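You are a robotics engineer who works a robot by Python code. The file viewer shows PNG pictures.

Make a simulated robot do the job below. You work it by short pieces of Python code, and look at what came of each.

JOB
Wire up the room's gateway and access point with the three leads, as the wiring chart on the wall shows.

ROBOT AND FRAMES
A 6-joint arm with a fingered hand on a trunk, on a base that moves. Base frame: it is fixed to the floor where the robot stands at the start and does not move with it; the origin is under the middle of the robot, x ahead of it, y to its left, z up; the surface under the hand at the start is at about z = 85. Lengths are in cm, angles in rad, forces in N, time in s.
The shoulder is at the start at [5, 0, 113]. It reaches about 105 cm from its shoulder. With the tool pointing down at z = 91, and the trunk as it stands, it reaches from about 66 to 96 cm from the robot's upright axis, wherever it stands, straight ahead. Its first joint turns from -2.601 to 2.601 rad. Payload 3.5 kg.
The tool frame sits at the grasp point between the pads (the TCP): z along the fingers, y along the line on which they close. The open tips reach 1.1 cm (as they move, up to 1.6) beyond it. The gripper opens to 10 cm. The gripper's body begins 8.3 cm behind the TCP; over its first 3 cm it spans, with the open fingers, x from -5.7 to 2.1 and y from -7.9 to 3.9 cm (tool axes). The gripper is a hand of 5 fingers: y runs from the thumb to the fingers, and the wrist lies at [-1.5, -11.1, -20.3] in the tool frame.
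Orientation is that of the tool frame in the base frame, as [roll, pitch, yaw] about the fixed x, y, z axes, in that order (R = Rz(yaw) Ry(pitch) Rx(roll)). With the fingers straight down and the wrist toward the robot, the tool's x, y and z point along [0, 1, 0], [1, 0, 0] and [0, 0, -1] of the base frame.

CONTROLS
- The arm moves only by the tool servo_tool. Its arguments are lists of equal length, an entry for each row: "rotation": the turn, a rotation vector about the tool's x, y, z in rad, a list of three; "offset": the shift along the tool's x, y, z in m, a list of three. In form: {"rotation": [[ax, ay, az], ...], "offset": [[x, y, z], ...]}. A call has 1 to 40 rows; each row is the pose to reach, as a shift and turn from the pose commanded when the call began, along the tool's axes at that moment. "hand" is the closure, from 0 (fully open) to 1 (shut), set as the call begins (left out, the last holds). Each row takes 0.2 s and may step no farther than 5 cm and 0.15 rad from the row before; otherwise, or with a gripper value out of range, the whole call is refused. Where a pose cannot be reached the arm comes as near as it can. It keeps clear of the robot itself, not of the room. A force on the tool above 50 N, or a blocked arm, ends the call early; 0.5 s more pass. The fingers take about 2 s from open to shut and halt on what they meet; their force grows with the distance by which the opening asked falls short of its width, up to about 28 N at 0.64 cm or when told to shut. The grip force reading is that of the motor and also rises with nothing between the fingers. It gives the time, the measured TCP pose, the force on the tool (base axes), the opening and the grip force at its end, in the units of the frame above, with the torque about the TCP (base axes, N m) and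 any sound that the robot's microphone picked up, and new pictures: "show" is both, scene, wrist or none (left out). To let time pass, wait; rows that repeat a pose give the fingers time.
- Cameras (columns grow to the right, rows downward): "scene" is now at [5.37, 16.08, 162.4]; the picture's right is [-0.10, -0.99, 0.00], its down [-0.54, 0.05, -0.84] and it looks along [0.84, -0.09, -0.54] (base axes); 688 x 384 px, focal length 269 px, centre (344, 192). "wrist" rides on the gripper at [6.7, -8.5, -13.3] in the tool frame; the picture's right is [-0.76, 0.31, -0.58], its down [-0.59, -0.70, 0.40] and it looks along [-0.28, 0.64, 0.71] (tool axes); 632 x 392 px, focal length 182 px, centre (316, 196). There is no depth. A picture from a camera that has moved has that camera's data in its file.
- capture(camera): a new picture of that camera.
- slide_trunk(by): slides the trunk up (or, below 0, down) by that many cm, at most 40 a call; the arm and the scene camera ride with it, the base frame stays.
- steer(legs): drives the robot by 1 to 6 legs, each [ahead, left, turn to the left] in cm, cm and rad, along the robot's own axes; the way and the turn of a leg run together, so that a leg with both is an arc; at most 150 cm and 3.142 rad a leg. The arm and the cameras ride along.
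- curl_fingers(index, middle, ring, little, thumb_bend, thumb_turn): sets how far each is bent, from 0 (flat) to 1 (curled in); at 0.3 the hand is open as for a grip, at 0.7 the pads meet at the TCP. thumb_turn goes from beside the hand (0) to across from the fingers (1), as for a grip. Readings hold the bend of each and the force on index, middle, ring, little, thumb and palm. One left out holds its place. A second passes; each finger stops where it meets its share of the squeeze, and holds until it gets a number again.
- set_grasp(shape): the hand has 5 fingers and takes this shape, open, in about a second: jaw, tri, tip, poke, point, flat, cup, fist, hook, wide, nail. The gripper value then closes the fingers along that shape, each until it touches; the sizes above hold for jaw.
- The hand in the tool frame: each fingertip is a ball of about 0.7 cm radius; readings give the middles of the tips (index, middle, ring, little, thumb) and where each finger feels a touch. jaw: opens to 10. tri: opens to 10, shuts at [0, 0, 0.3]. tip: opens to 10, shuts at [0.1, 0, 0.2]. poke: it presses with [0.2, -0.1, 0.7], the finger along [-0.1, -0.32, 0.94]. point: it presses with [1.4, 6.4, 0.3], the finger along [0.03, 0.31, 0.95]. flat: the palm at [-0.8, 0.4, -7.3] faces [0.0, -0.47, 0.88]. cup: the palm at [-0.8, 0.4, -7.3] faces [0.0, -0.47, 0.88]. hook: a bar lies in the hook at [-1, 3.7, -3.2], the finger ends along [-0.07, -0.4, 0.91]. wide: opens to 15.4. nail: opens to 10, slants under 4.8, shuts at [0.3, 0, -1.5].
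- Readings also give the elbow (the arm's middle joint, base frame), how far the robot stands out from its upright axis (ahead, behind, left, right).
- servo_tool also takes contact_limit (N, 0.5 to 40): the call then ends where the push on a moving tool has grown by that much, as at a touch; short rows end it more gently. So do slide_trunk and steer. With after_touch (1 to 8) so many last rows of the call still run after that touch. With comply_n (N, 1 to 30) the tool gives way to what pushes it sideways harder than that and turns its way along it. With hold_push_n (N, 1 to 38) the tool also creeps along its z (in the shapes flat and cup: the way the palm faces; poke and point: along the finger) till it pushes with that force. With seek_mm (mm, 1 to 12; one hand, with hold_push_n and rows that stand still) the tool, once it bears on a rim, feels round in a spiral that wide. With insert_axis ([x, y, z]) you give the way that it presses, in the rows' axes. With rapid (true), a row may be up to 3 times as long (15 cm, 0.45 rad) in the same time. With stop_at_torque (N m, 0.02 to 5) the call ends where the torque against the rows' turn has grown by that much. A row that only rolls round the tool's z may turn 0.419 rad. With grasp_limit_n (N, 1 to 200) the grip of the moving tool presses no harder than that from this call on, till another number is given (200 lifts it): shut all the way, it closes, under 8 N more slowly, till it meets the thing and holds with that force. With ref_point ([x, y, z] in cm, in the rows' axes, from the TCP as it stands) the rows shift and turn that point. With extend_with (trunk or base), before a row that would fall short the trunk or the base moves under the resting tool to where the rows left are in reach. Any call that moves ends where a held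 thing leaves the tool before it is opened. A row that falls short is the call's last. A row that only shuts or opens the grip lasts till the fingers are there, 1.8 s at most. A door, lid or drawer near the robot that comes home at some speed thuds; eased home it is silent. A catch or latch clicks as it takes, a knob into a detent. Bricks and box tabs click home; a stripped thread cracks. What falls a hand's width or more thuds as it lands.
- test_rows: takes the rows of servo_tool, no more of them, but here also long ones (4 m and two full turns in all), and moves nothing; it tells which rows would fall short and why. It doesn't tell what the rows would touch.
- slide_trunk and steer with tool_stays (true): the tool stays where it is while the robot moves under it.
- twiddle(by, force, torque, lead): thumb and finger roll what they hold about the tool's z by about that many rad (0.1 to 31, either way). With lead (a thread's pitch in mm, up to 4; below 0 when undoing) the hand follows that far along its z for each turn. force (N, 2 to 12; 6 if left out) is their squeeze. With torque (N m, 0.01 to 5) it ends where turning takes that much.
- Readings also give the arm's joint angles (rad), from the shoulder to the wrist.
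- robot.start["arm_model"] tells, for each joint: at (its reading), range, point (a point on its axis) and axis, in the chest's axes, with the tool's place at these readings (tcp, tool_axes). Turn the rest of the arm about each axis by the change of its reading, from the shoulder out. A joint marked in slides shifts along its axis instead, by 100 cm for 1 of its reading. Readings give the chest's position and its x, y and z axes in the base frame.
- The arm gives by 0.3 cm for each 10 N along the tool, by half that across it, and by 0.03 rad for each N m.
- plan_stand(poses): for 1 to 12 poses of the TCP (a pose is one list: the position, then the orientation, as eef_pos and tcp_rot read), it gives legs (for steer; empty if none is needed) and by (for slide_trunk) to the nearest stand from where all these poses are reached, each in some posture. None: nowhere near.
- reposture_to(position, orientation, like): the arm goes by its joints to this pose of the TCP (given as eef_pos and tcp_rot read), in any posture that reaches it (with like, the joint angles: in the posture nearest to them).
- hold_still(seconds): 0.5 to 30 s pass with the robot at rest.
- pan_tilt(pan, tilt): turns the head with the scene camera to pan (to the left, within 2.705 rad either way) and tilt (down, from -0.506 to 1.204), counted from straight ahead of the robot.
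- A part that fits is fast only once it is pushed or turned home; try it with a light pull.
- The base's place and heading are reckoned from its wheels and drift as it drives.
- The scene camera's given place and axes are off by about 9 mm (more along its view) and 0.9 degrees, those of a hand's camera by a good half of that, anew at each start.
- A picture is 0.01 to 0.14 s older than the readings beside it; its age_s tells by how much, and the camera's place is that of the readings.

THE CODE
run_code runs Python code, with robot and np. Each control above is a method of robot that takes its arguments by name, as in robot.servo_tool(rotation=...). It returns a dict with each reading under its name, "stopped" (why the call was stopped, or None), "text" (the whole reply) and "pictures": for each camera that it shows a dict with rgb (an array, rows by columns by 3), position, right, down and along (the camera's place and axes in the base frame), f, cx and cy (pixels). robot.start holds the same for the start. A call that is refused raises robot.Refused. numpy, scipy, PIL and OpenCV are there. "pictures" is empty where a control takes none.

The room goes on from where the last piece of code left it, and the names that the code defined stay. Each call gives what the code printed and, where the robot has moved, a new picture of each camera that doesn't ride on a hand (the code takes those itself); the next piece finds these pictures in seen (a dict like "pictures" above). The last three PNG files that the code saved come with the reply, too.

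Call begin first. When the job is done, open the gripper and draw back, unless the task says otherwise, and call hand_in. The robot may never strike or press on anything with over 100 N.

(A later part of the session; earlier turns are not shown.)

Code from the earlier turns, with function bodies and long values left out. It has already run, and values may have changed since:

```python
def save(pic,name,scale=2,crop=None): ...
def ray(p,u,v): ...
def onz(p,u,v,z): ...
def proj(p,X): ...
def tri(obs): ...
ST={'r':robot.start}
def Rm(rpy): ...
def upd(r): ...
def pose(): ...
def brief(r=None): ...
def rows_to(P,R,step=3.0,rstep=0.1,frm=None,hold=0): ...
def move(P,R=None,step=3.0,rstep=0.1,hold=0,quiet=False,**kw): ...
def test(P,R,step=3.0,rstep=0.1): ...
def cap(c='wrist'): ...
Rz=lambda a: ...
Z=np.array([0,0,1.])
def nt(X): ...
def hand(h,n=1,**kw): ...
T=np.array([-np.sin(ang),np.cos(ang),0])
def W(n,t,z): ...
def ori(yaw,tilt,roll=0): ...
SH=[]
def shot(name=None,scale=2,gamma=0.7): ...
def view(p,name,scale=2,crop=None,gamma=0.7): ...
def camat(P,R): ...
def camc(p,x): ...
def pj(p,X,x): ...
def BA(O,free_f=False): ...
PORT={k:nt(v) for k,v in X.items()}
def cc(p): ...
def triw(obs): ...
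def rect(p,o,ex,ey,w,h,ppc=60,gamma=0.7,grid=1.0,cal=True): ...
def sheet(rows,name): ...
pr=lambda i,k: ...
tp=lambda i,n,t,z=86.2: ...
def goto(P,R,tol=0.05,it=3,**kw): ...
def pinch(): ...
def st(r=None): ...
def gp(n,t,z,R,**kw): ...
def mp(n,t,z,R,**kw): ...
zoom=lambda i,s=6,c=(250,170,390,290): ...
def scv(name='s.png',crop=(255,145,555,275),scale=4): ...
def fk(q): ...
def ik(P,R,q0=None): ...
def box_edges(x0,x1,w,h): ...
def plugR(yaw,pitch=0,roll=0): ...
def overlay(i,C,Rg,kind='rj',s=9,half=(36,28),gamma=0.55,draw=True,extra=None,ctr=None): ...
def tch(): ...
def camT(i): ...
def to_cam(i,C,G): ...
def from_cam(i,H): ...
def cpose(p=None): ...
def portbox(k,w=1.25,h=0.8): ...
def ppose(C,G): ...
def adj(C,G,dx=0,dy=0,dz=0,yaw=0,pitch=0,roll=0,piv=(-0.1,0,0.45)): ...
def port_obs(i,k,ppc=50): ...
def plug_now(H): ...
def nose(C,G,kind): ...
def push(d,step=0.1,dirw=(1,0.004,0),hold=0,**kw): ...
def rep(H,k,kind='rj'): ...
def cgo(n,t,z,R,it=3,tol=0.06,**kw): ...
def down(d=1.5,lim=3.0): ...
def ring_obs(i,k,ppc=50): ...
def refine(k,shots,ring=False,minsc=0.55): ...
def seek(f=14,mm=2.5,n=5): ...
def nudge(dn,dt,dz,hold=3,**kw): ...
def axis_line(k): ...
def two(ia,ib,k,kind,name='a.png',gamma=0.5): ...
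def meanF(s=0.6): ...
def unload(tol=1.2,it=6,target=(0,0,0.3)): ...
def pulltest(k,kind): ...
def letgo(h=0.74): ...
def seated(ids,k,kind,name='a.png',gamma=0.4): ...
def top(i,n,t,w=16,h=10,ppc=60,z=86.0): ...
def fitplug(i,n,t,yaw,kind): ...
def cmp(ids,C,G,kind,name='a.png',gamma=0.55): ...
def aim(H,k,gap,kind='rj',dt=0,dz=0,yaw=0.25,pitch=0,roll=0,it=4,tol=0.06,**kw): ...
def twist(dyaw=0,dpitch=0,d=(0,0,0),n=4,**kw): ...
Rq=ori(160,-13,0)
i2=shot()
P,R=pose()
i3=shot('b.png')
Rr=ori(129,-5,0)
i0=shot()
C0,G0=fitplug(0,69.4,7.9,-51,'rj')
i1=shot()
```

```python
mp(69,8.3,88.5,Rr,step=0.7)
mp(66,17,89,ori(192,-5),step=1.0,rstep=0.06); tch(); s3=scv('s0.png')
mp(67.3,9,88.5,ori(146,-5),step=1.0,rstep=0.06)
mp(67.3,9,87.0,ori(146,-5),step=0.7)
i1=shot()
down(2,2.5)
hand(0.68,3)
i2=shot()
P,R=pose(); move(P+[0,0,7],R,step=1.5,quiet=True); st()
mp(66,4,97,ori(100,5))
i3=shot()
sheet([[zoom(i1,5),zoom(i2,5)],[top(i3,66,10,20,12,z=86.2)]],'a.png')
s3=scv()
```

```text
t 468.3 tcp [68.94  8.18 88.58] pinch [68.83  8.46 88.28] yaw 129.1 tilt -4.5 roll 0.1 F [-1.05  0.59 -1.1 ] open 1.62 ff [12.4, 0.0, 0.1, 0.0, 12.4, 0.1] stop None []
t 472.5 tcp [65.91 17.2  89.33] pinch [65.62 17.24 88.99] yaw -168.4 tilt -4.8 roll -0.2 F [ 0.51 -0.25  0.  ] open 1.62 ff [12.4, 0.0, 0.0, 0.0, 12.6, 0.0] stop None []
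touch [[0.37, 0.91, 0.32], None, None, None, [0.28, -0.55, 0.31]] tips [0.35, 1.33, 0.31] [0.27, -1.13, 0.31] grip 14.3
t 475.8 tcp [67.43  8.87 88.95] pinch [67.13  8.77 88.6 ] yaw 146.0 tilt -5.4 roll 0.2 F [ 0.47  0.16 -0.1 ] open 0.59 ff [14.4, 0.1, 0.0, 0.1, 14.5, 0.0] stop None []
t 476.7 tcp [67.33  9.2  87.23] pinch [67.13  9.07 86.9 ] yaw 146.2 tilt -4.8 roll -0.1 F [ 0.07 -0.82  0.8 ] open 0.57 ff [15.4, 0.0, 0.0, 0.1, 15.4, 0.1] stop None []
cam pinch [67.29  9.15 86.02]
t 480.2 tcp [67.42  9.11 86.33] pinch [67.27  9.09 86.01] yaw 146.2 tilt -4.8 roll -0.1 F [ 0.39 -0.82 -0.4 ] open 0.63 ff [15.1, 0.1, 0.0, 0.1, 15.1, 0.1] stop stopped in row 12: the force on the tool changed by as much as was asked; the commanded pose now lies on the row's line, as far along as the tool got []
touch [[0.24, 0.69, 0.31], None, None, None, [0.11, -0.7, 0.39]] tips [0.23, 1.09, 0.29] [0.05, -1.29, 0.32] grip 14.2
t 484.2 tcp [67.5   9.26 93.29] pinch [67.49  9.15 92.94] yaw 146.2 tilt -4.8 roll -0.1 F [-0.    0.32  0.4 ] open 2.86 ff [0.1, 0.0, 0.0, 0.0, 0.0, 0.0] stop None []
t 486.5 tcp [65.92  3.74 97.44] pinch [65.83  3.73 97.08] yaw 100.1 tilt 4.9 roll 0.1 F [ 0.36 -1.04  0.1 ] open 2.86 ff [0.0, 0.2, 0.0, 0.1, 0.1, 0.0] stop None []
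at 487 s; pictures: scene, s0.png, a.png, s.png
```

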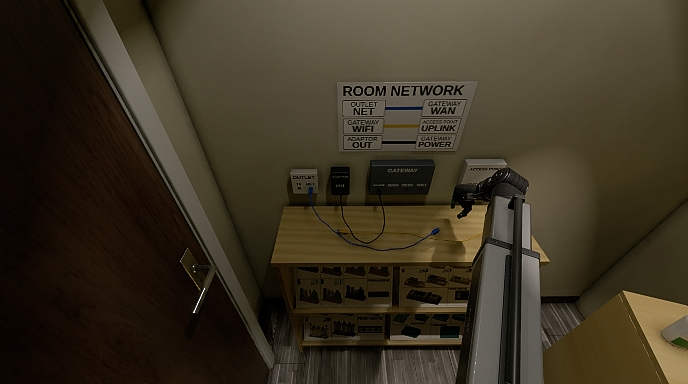

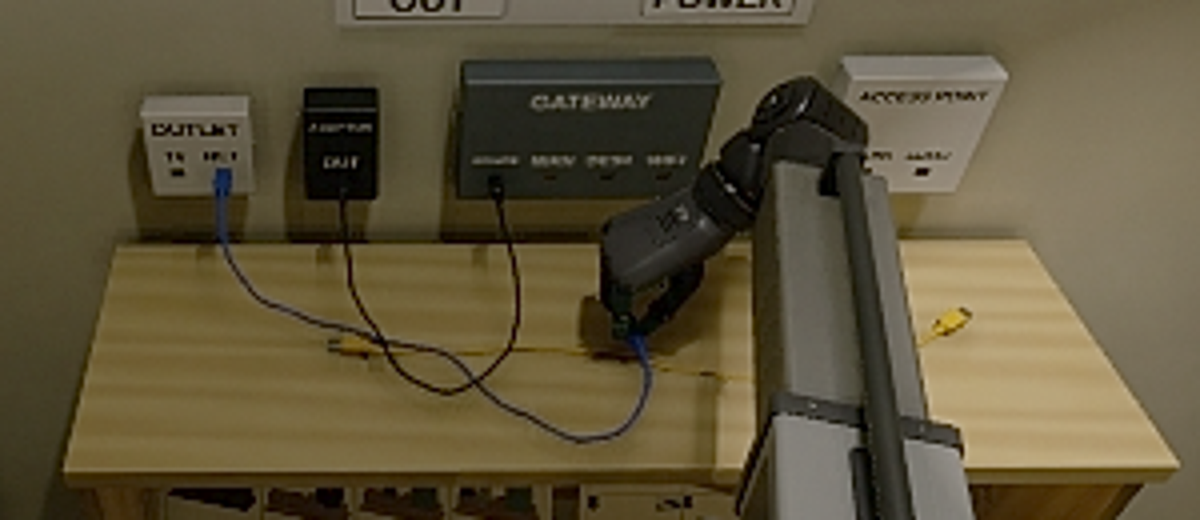

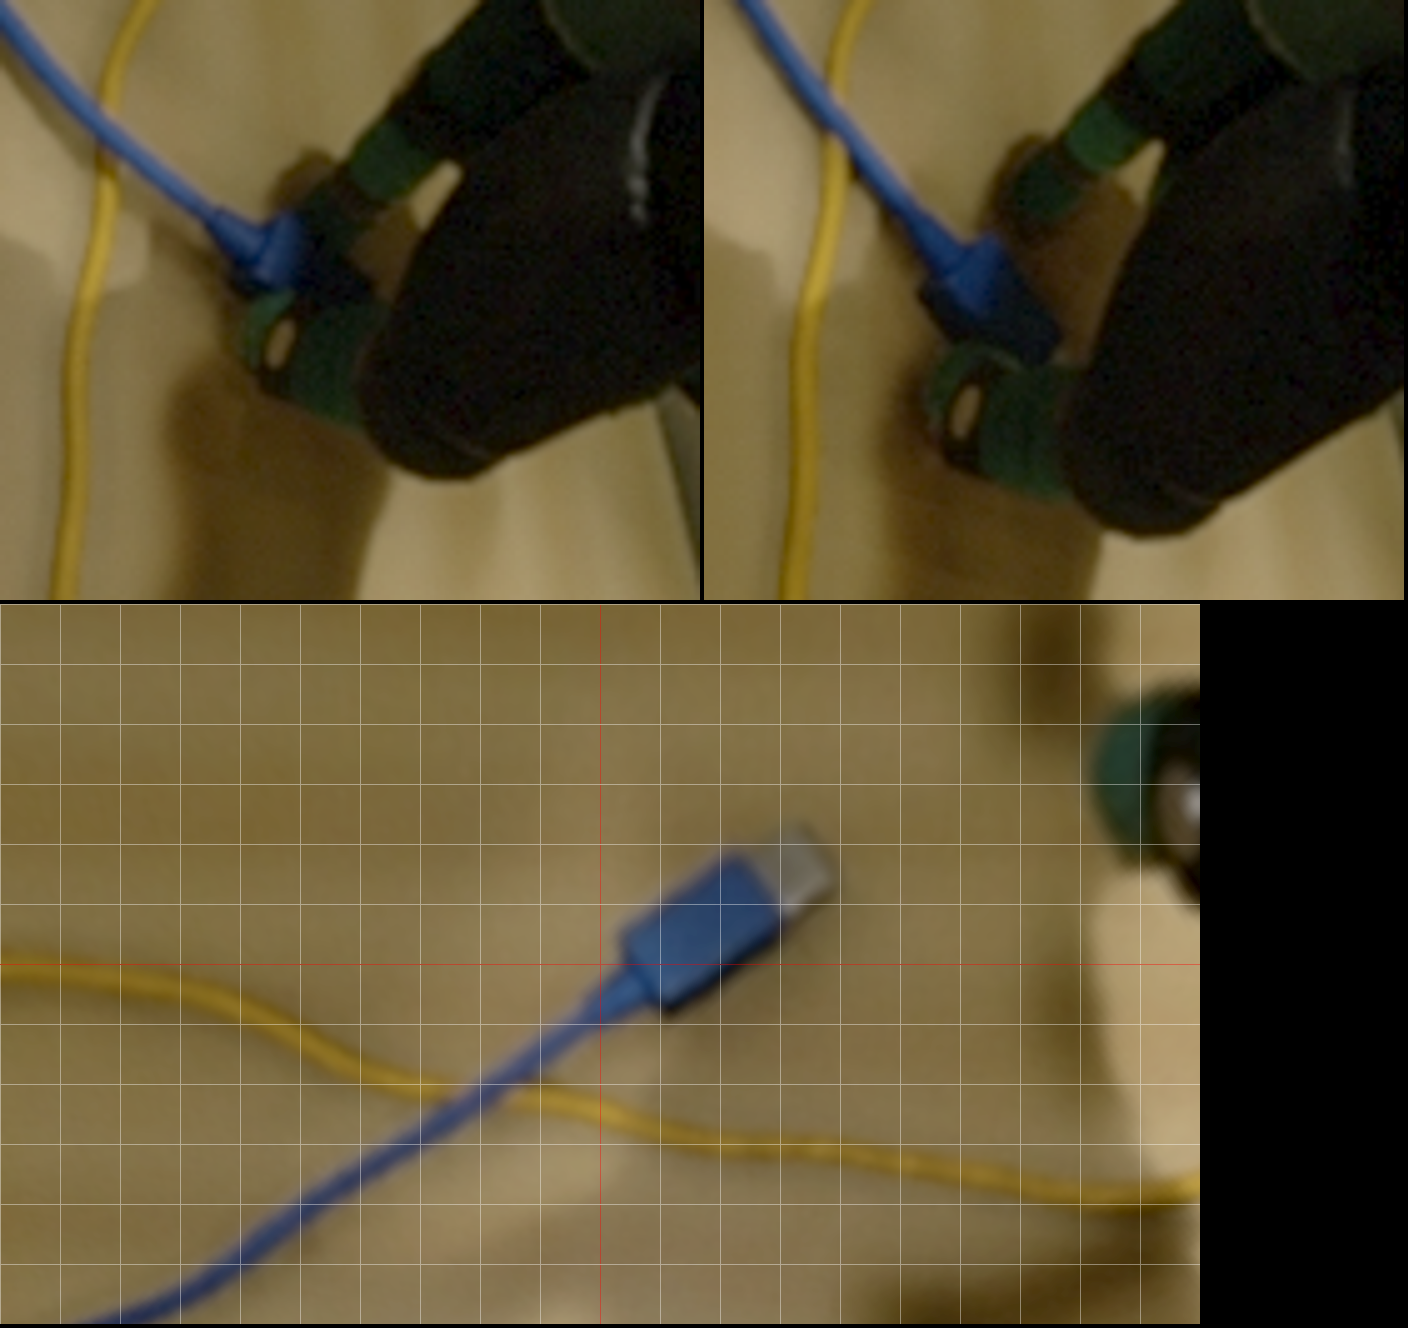

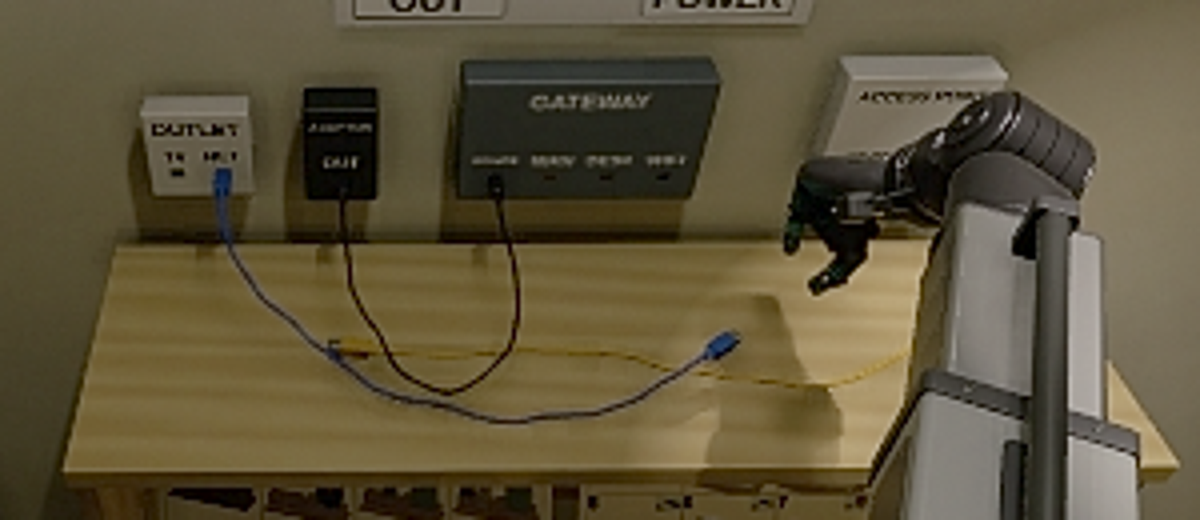

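```python
Rp=ori(-54,25,0)
print(ik(W(66.5,8.3,86.3),Rp,[0,1.5,0,.1,-.8,-1.5,2.4]))
mp(68,10,98,ori(50,22)); a0=shot(); mp(68,12,98,ori(10,25)); a1=shot()
mp(66,10,96,ori(-35,25)); mp(65.5,9.5,90,Rp,step=1.0,contact_limit=4); print(ST['r']['joint angles'])
a=shot('b.png')
cmp((i3,a),*fitplug(a,66.55,8.3,-54,'rj'),'rj')
s3=scv(crop=(340,150,500,270),scale=6)
```

```text
(array([ 0.01,  1.44,  0.  ,  0.21, -0.7 , -1.75,  2.63]), True)
t 489.3 tcp [67.92  9.97 98.25] pinch [67.92 10.12 97.91] yaw 49.9 tilt 21.8 roll -0.2 F [-0.69 -0.13 -0.9 ] open 2.86 ff [0.0, 0.1, 0.1, 0.0, 0.1, 0.1] stop None []
t 491.7 tcp [67.87 11.83 98.1 ] pinch [67.99 11.94 97.77] yaw 9.9 tilt 25.2 roll -0.2 F [-0.73  0.59 -0.3 ] open 2.86 ff [0.0, 0.0, 0.1, 0.0, 0.0, 0.0] stop None []
t 494.2 tcp [65.85 10.18 96.15] pinch [66.01 10.18 95.82] yaw -35.1 tilt 25.4 roll -0.2 F [-0.06 -0.76  0.1 ] open 2.86 ff [0.0, 0.0, 0.0, 0.0, 0.0, 0.0] stop None []
t 496.9 tcp [65.43  9.57 90.27] pinch [65.59  9.52 89.94] yaw -53.5 tilt 25.0 roll 0.6 F [-0.1   0.28 -0.3 ] open 2.86 ff [0.0, 0.0, 0.0, 0.0, 0.1, 0.0] stop None []
[-0.007, 1.496, 0.0, 0.195, -0.709, -1.81, 2.594]
at 497 s; pictures: scene, b.png, a.png, s.png
```

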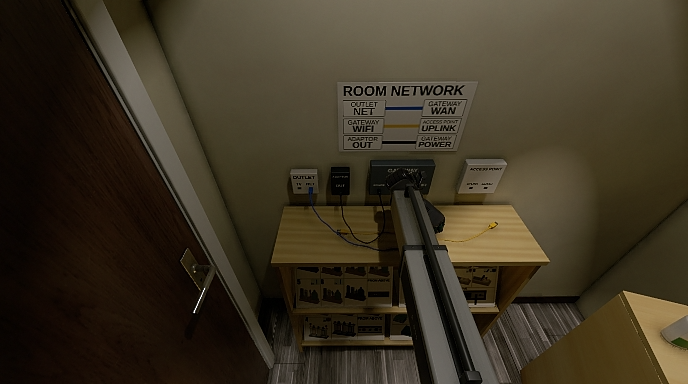

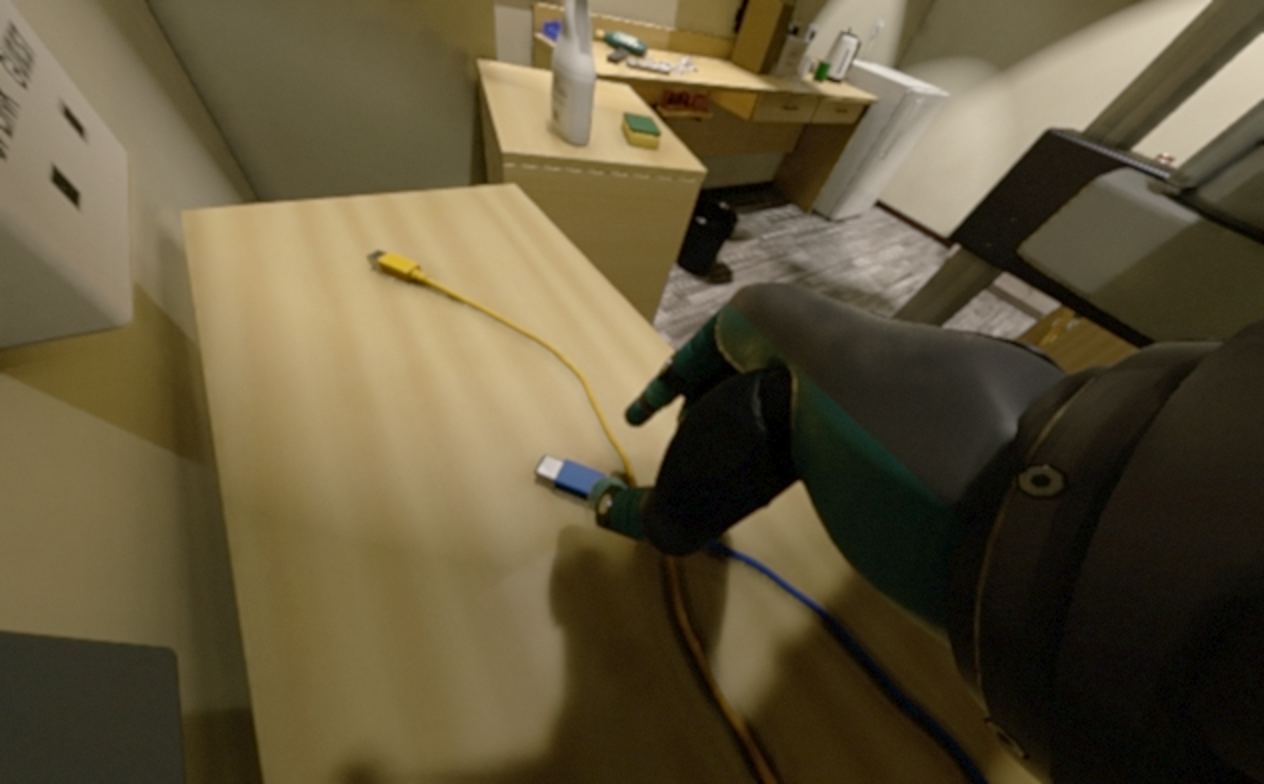

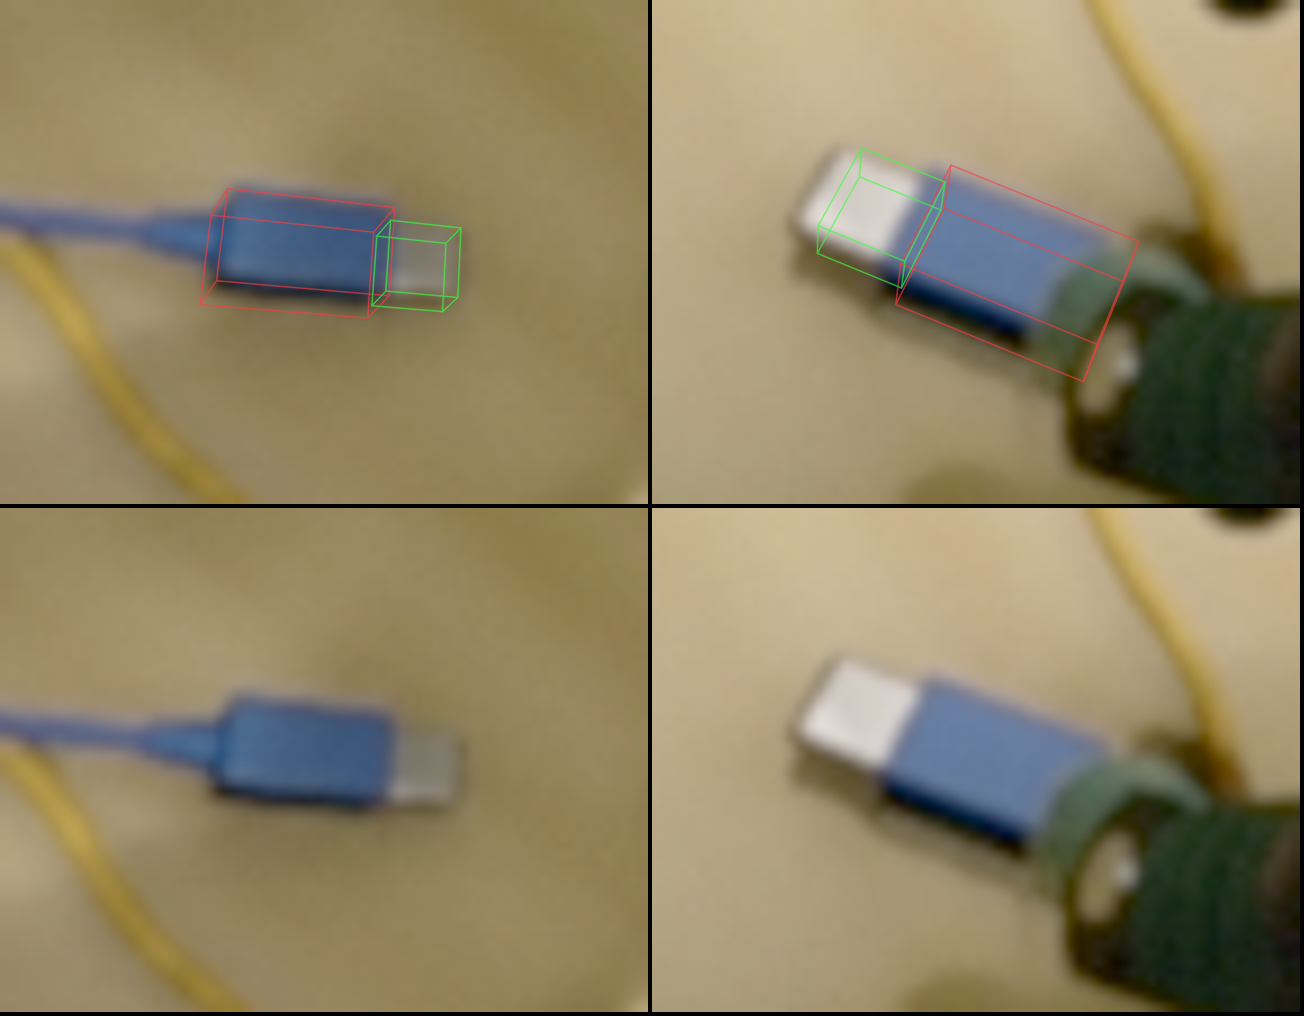

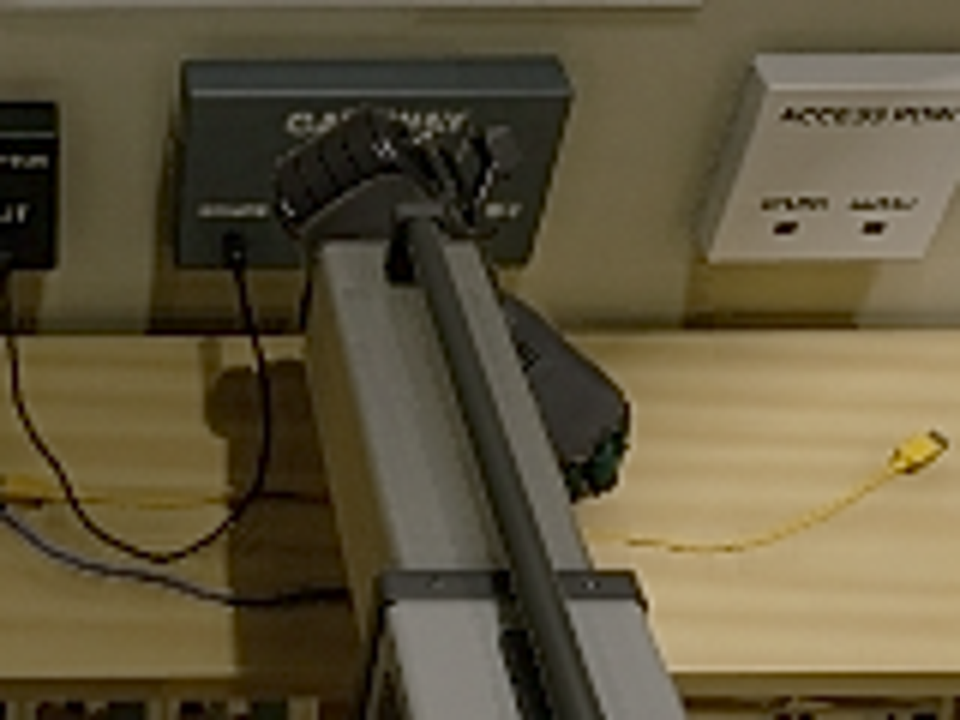

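```python
hand(0.68,2)
cgo(66.62,8.3,86.8,Rp,step=0.7,contact_limit=4); down(1.5,3)
i0=shot()
hand(1.0,1,grasp_limit_n=20); r=hand(1.0,6); st(); tch()
i1=shot()
C0,G0=fitplug(0,66.7,8.17,-54,'rj')
cmp((i0,i1),C0,G0,'rj')
```

```text
cam pinch [66.64  8.29 86.75]
t 501.1 tcp [66.5   8.49 87.17] pinch [66.65  8.44 86.84] yaw -54.2 tilt 25.0 roll -0.0 F [-0.98  0.08  0.6 ] open 2.86 ff [0.0, 0.0, 0.1, 0.0, 0.0, 0.0] stop None []
cam pinch [66.67  8.19 86.03]
t 503.9 tcp [66.41  8.4  86.23] pinch [66.56  8.35 85.9 ] yaw -54.2 tilt 25.0 roll -0.0 F [ 0.01 -0.63  0.7 ] open 2.87 ff [0.0, 0.1, 0.0, 0.1, 0.2, 0.1] stop stopped in row 12: the force on the tool changed by as much as was asked; the commanded pose now lies on the row's line, as far along as the tool got []
touch None tips [-0.05, 2.27, 0.38] [0.01, -2.46, 0.33] grip 0.1
t 508.2 tcp [66.44  8.41 86.27] pinch [66.54  8.22 86.07] yaw -54.1 tilt 25.0 roll -0.1 F [ 0.85 -0.02  1.8 ] open 1.1 ff [8.6, 0.1, 0.0, 0.1, 10.8, 0.0] stop None []
touch [[0.13, 0.79, 0.32], None, None, None, [-0.07, -0.79, 0.51]] tips [0.21, 1.28, 0.28] [0.01, -1.22, 0.27] grip 11.0
at 509 s; pictures: scene, a.png
```

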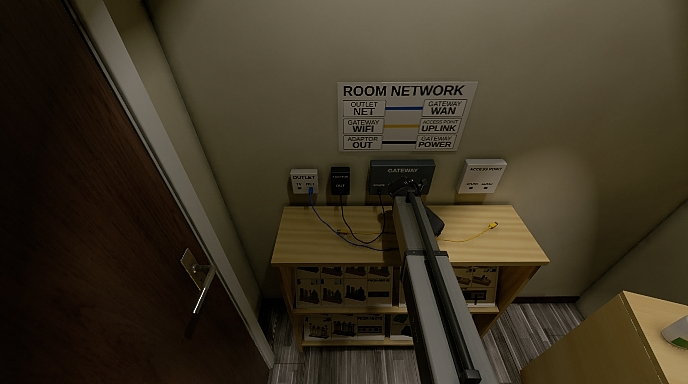

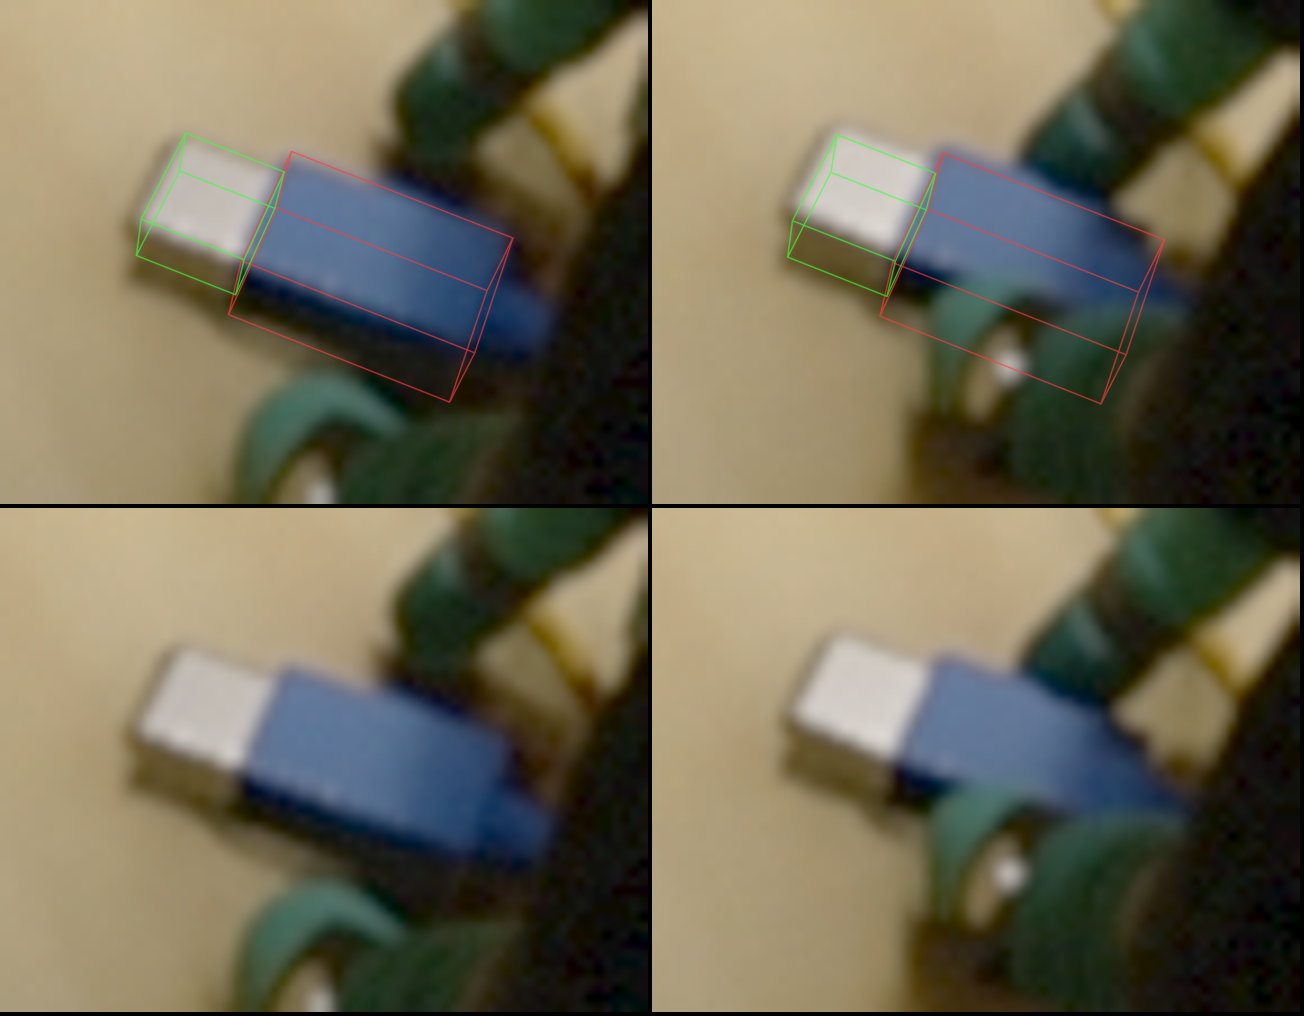

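```python
C1,G1=adj(C0,G0,dx=0.03,dy=-0.07,yaw=-1,piv=(0,0,0)); H0=to_cam(i1,C1,G1); iref=i1
mp(66.6,8.5,88.2,Rp,step=0.7); tch()
mp(68,15,94,ori(-28,25),step=1.2,rstep=0.06)
j2=shot()
mp(72.5,23.6,96.4,ori(0,25),step=1.0,rstep=0.06,contact_limit=5)
j3=shot('b.png'); tch()
sheet([[overlay(iref,C1,G1),overlay(j3,*from_cam(j3,H0))],[overlay(j2,*from_cam(j2,H0)),overlay(j3,*from_cam(j3,H0),draw=False)]],'a.png')
good=[s for s in range(18,len(SH)) if 8<proj(cc(SH[s]),W(*PORT['WAN']))[0]<330 and 8<proj(cc(SH[s]),W(*PORT['WAN']))[1]<190 and nt(cc(SH[s])['position'])[0]<68 and abs(nt(cc(SH[s])['position'])[1]-23.6)<20]
print(good)
sheet([[rect(SH[i],W(*PORT['WAN']),-T,Z,3,2.4,70,0.5,0.5) for i in good[j:j+6]] for j in range(0,len(good),6)],'c.png')
```

```text
t 509.9 tcp [66.53  8.62 88.42] pinch [66.75  8.37 88.12] yaw -54.1 tilt 24.7 roll -0.0 F [-0.16  0.47 -1.2 ] open 0.72 ff [9.1, 0.0, 0.0, 0.0, 9.0, 0.1] stop None []
touch [[0.21, 0.71, 0.25], None, None, None, [0.07, -0.72, 0.22]] tips [0.1, 1.24, 0.39] [0.25, -1.3, 0.43] grip 9.1
t 511.9 tcp [67.81 15.16 94.22] pinch [68.04 15.05 93.95] yaw -28.2 tilt 24.9 roll 0.4 F [ 1.14  0.07 -0.5 ] open 0.73 ff [9.5, 0.0, 0.0, 0.0, 9.5, 0.0] stop None []
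t 516.9 tcp [72.39 23.53 96.72] pinch [72.65 23.54 96.45] yaw 0.2 tilt 25.2 roll 0.2 F [0.84 0.93 0.2 ] open 0.77 ff [10.3, 0.0, 0.2, 0.1, 10.4, 0.0] stop None []
touch [[0.09, 0.78, 0.27], None, None, None, [0.06, -0.64, 0.3]] tips [0.1, 1.24, 0.39] [0.14, -1.26, 0.32] grip 8.9
[59, 65, 84, 89, 90]
at 517 s; pictures: scene, b.png, a.png, c.png
```

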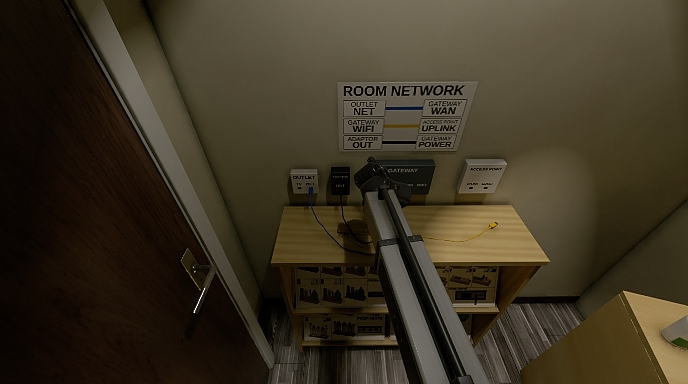

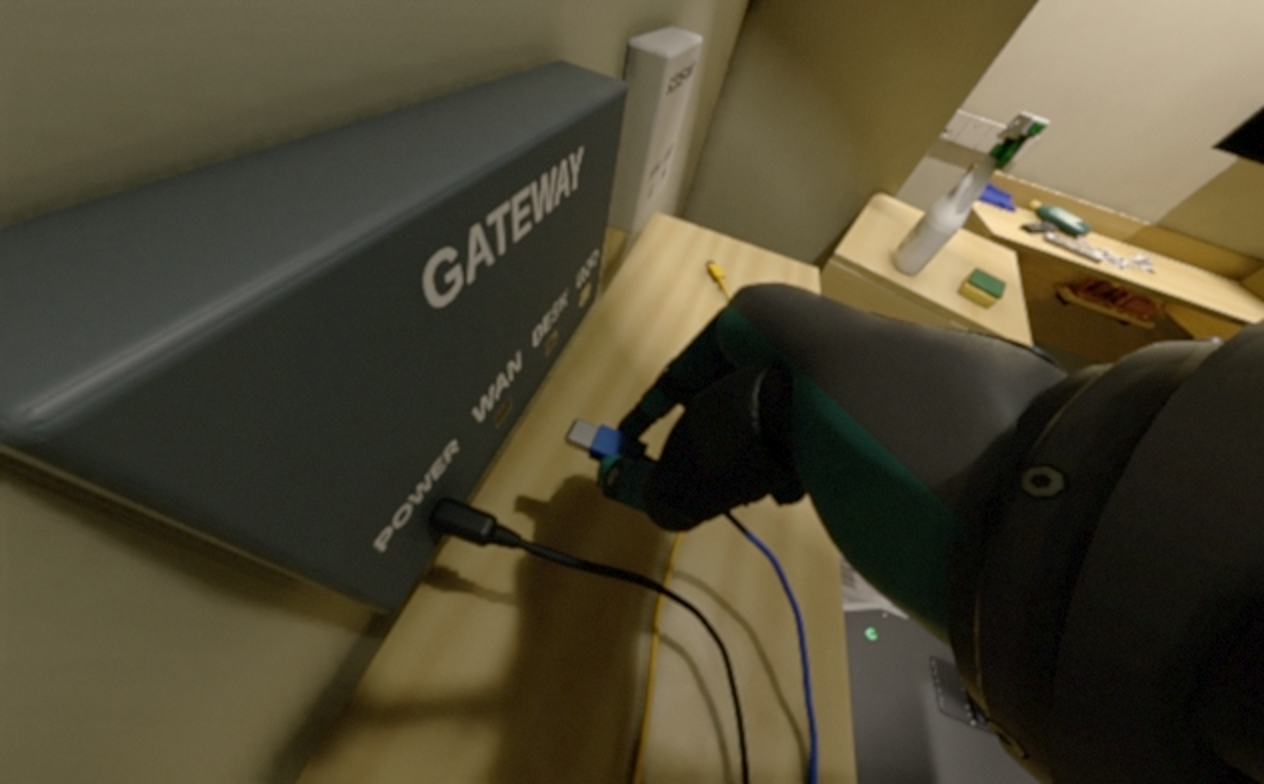

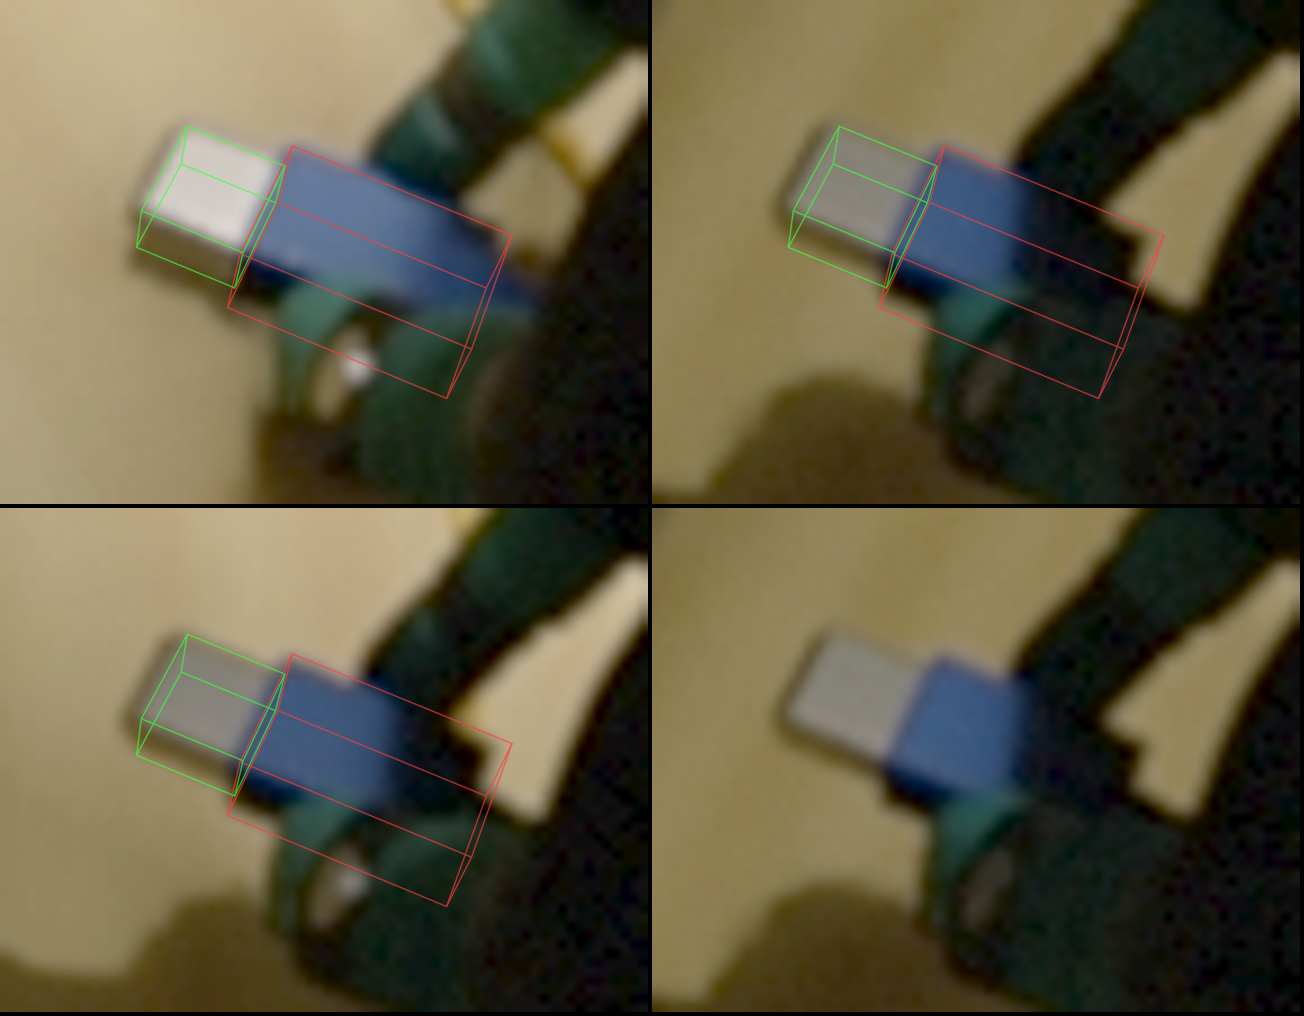

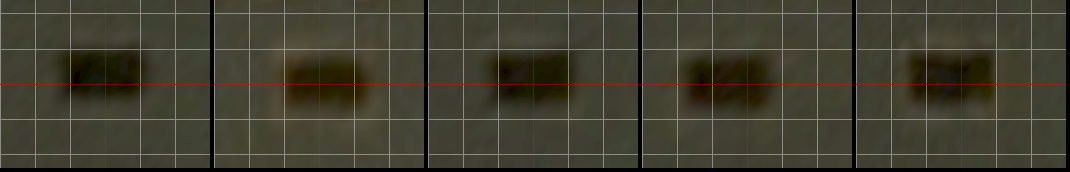

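```python
pn=refine('WAN',[36,37,59,65,84,89,90])
PORT['WAN']=0.5*(pn+PORT['WAN']+[0.05,0.04,0.03]); print(PORT['WAN'])
H=to_cam(j3,*adj(*from_cam(j3,H0),dx=0.1,dy=0.03,yaw=-1.5))
aim(H,'WAN',0.6,dz=-0.03,contact_limit=4)
k0=shot(); tch()
def chk(k0,k,kind='rj',gamma=0.45):
    ex=(portbox(k,0.55,0.55) if kind=='dc' else portbox(k))+axis_line(k)
    sheet([[overlay(k0,*from_cam(k0,H),kind,extra=ex,gamma=gamma),overlay(k0,*from_cam(k0,H),kind,draw=False,gamma=gamma)]],'a.png')
chk(k0,'WAN')
```

```text
[(0.67, 0.51), (-0.11, -0.03), (-0.03, 0.14), (0.11, 0.01), (-0.01, 0.08), (-0.26, 0.02), (-0.15, 0.08)]
WAN [78.64 23.6  95.89] -> [78.34 23.51 96.26] [[0.4, 2.1], [1.8, -0.5], [-0.3, -0.7], [-0.8, -0.6], [-0.3, -0.9], [1.0, -0.4], [1.4, -0.0]]
[78.51 23.58 96.09]
iters 4 nose-port [-0.51 -0.1  -0.  ] ang [ 0.03 -0.12 -0.18]
t 521.2 tcp [75.14 23.7  96.8 ] pinch [75.27 23.63 96.58] yaw 2.6 tilt 24.9 roll -0.1 F [-0.79 -0.17  0.5 ] open 0.8 ff [9.9, 0.0, 0.0, 0.0, 10.0, 0.1] stop None []
touch [[0.11, 0.85, 0.24], None, None, None, [-0.11, -0.71, 0.3]] tips [0.13, 1.34, 0.25] [-0.07, -1.18, 0.26] grip 8.4
at 522 s; pictures: scene, a.png
```

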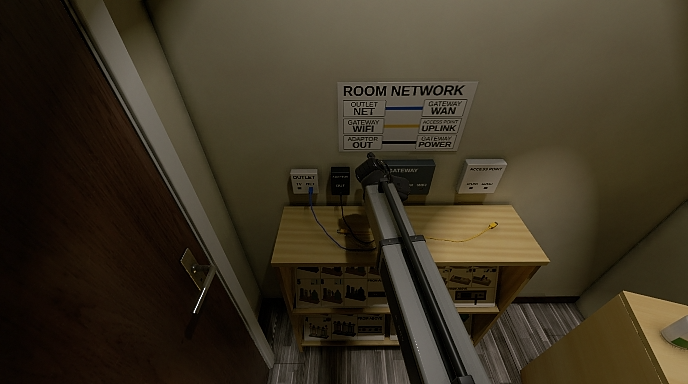

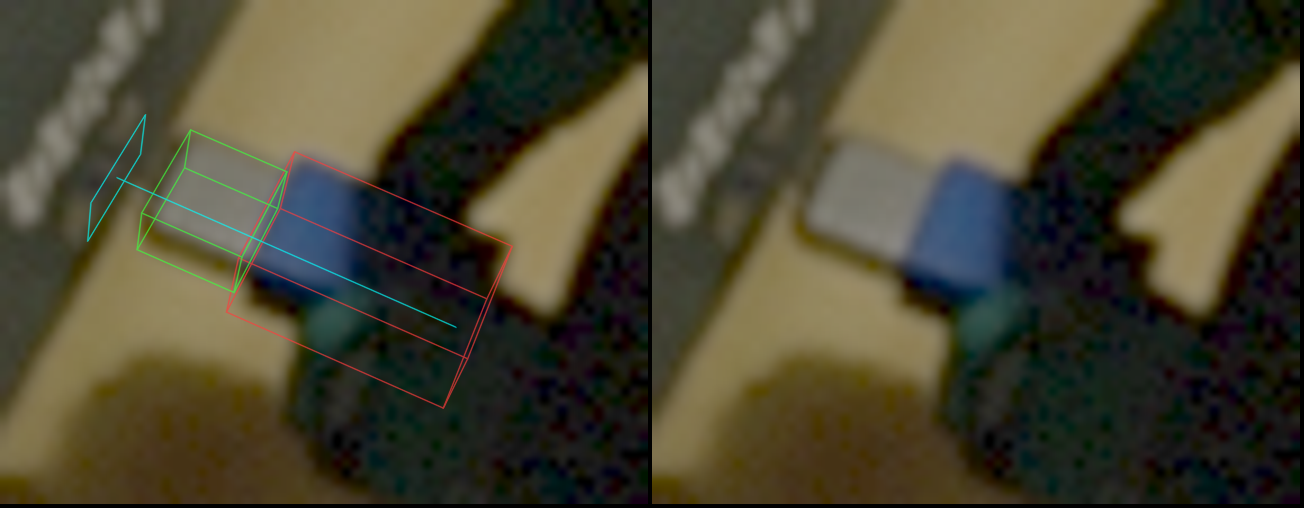

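```python
PORT['WAN']=np.array([78.64,23.6,95.89]); pn=refine('WAN',[37,59,65,84,89,90])
PORT['WAN']=np.array([78.68,23.63,95.92])
H=to_cam(k0,*adj(*from_cam(k0,H0),dx=-0.02,dy=0.02,yaw=0.3))
aim(H,'WAN',0.5,dz=-0.03,contact_limit=4)
k0=shot(); tch(); chk(k0,'WAN')
```

```text
[(-0.11, -0.04), (-0.03, 0.14), (0.11, 0.01), (-0.01, 0.08), (-0.26, 0.01), (-0.15, 0.08)]
WAN [78.64 23.6  95.89] -> [78.5  23.62 96.04] [[0.8, -0.3], [-0.5, 0.2], [-1.5, -0.2], [-0.6, -0.3], [0.9, 0.5], [1.1, 0.4]]
iters 4 nose-port [-0.46  0.01 -0.19] ang [0.03 0.07 0.05]
t 524.6 tcp [75.46 23.74 96.51] pinch [75.6  23.67 96.29] yaw 0.7 tilt 25.0 roll -0.3 F [ 0.44  0.26 -0.8 ] open 0.8 ff [10.0, 0.0, 0.1, 0.0, 10.0, 0.0] stop None []
touch [[0.07, 0.79, 0.28], None, None, None, [0.07, -0.72, 0.25]] tips [0.13, 1.34, 0.25] [0.04, -1.27, 0.29] grip 8.7
at 525 s; pictures: scene, a.png
```

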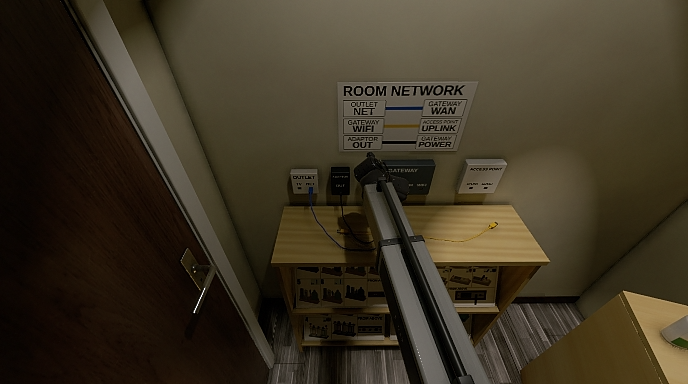

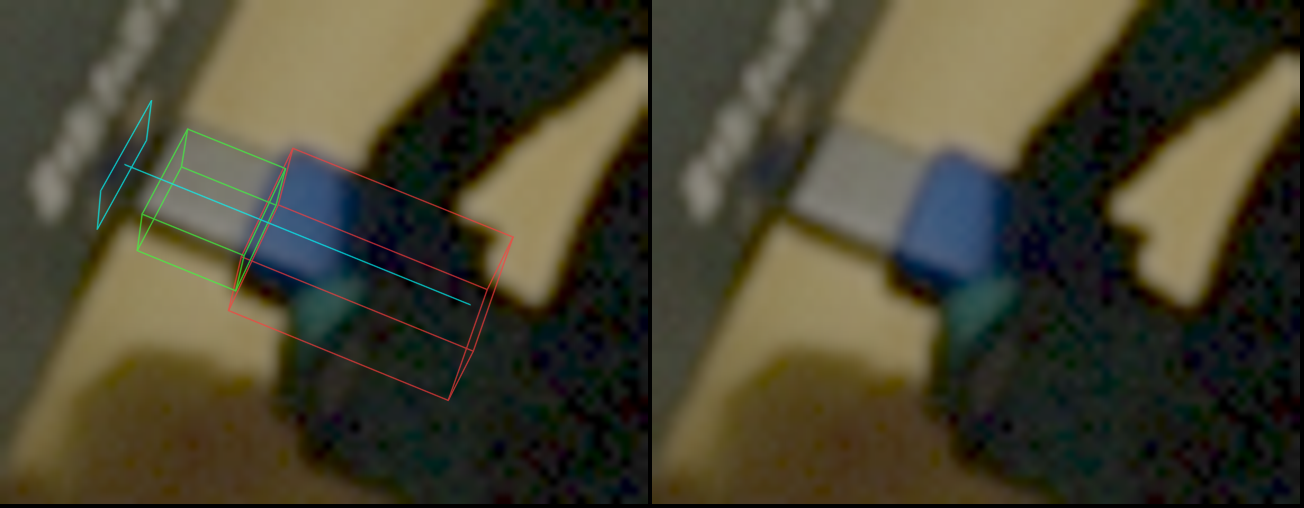

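```python
nudge(0,0,0.1)
r=push(1.2,dirw=(1,0,0),contact_limit=3); rep(H,'WAN'); tch(); print(meanF())
k1=shot(); two(k0,k1,'WAN','rj',gamma=0.45)
```

```text
meanF [ 0.09 -0.4   0.  ]
nose-port [0.29 0.12 0.12] F [-0.7   0.82 -1.6 ] Tq [ 0.   -0.03  0.03] stop stopped in row 11: the force on the tool changed by as much as was asked; the commanded pose now lies on the row's line, as far along as the tool got
touch [[-0.05, 0.93, 0.3], None, None, None, [-0.01, -0.54, 0.21]] tips [0.13, 1.35, 0.31] [-0.03, -0.98, 0.21] grip 19.6
[-1.53  0.24  0.2 ]
at 530 s; pictures: scene, a.png
```

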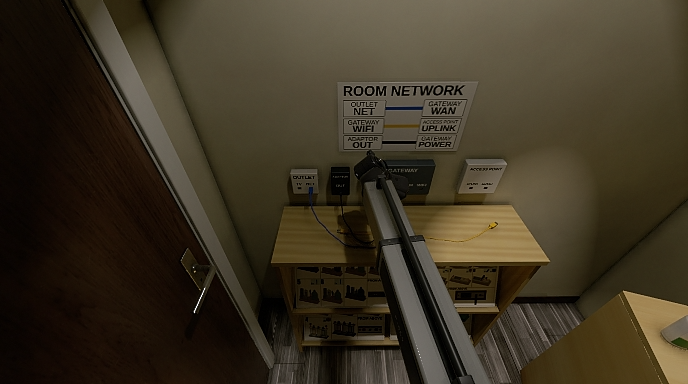

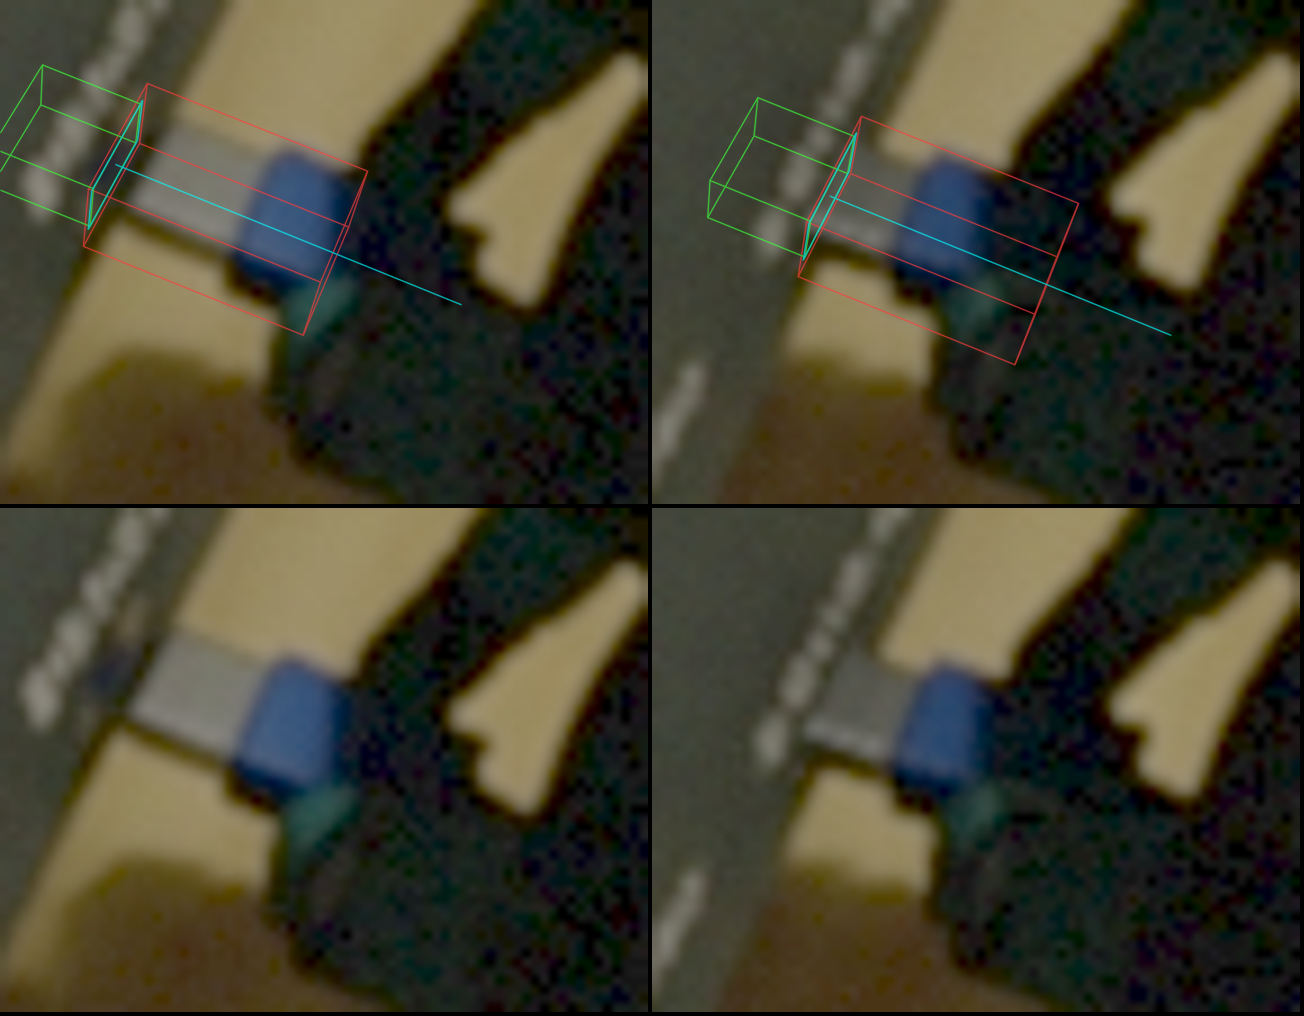

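```python
nudge(0.05,0,-0.15)
r=push(1.3,dirw=(1,0,-0.03),contact_limit=9); rep(H,'WAN'); tch(); print(meanF())
k2=shot(); two(k1,k2,'WAN','rj',gamma=0.45)
```

```text
meanF [-1.92  0.54  0.39]
nose-port [ 0.87 -0.07  0.04] F [-4.95  1.47 -0.3 ] Tq [-0.02 -0.03  0.05] stop stopped in row 12: the force on the tool changed by as much as was asked; the commanded pose now lies on the row's line, as far along as the tool got
touch [[-0.01, 1.01, 0.33], None, None, None, [0.03, -0.47, 0.2]] tips [0.13, 1.35, 0.31] [-0.15, -0.99, 0.15] grip 19.7
[-5.75  0.75  0.22]
at 535 s; pictures: scene, a.png
```

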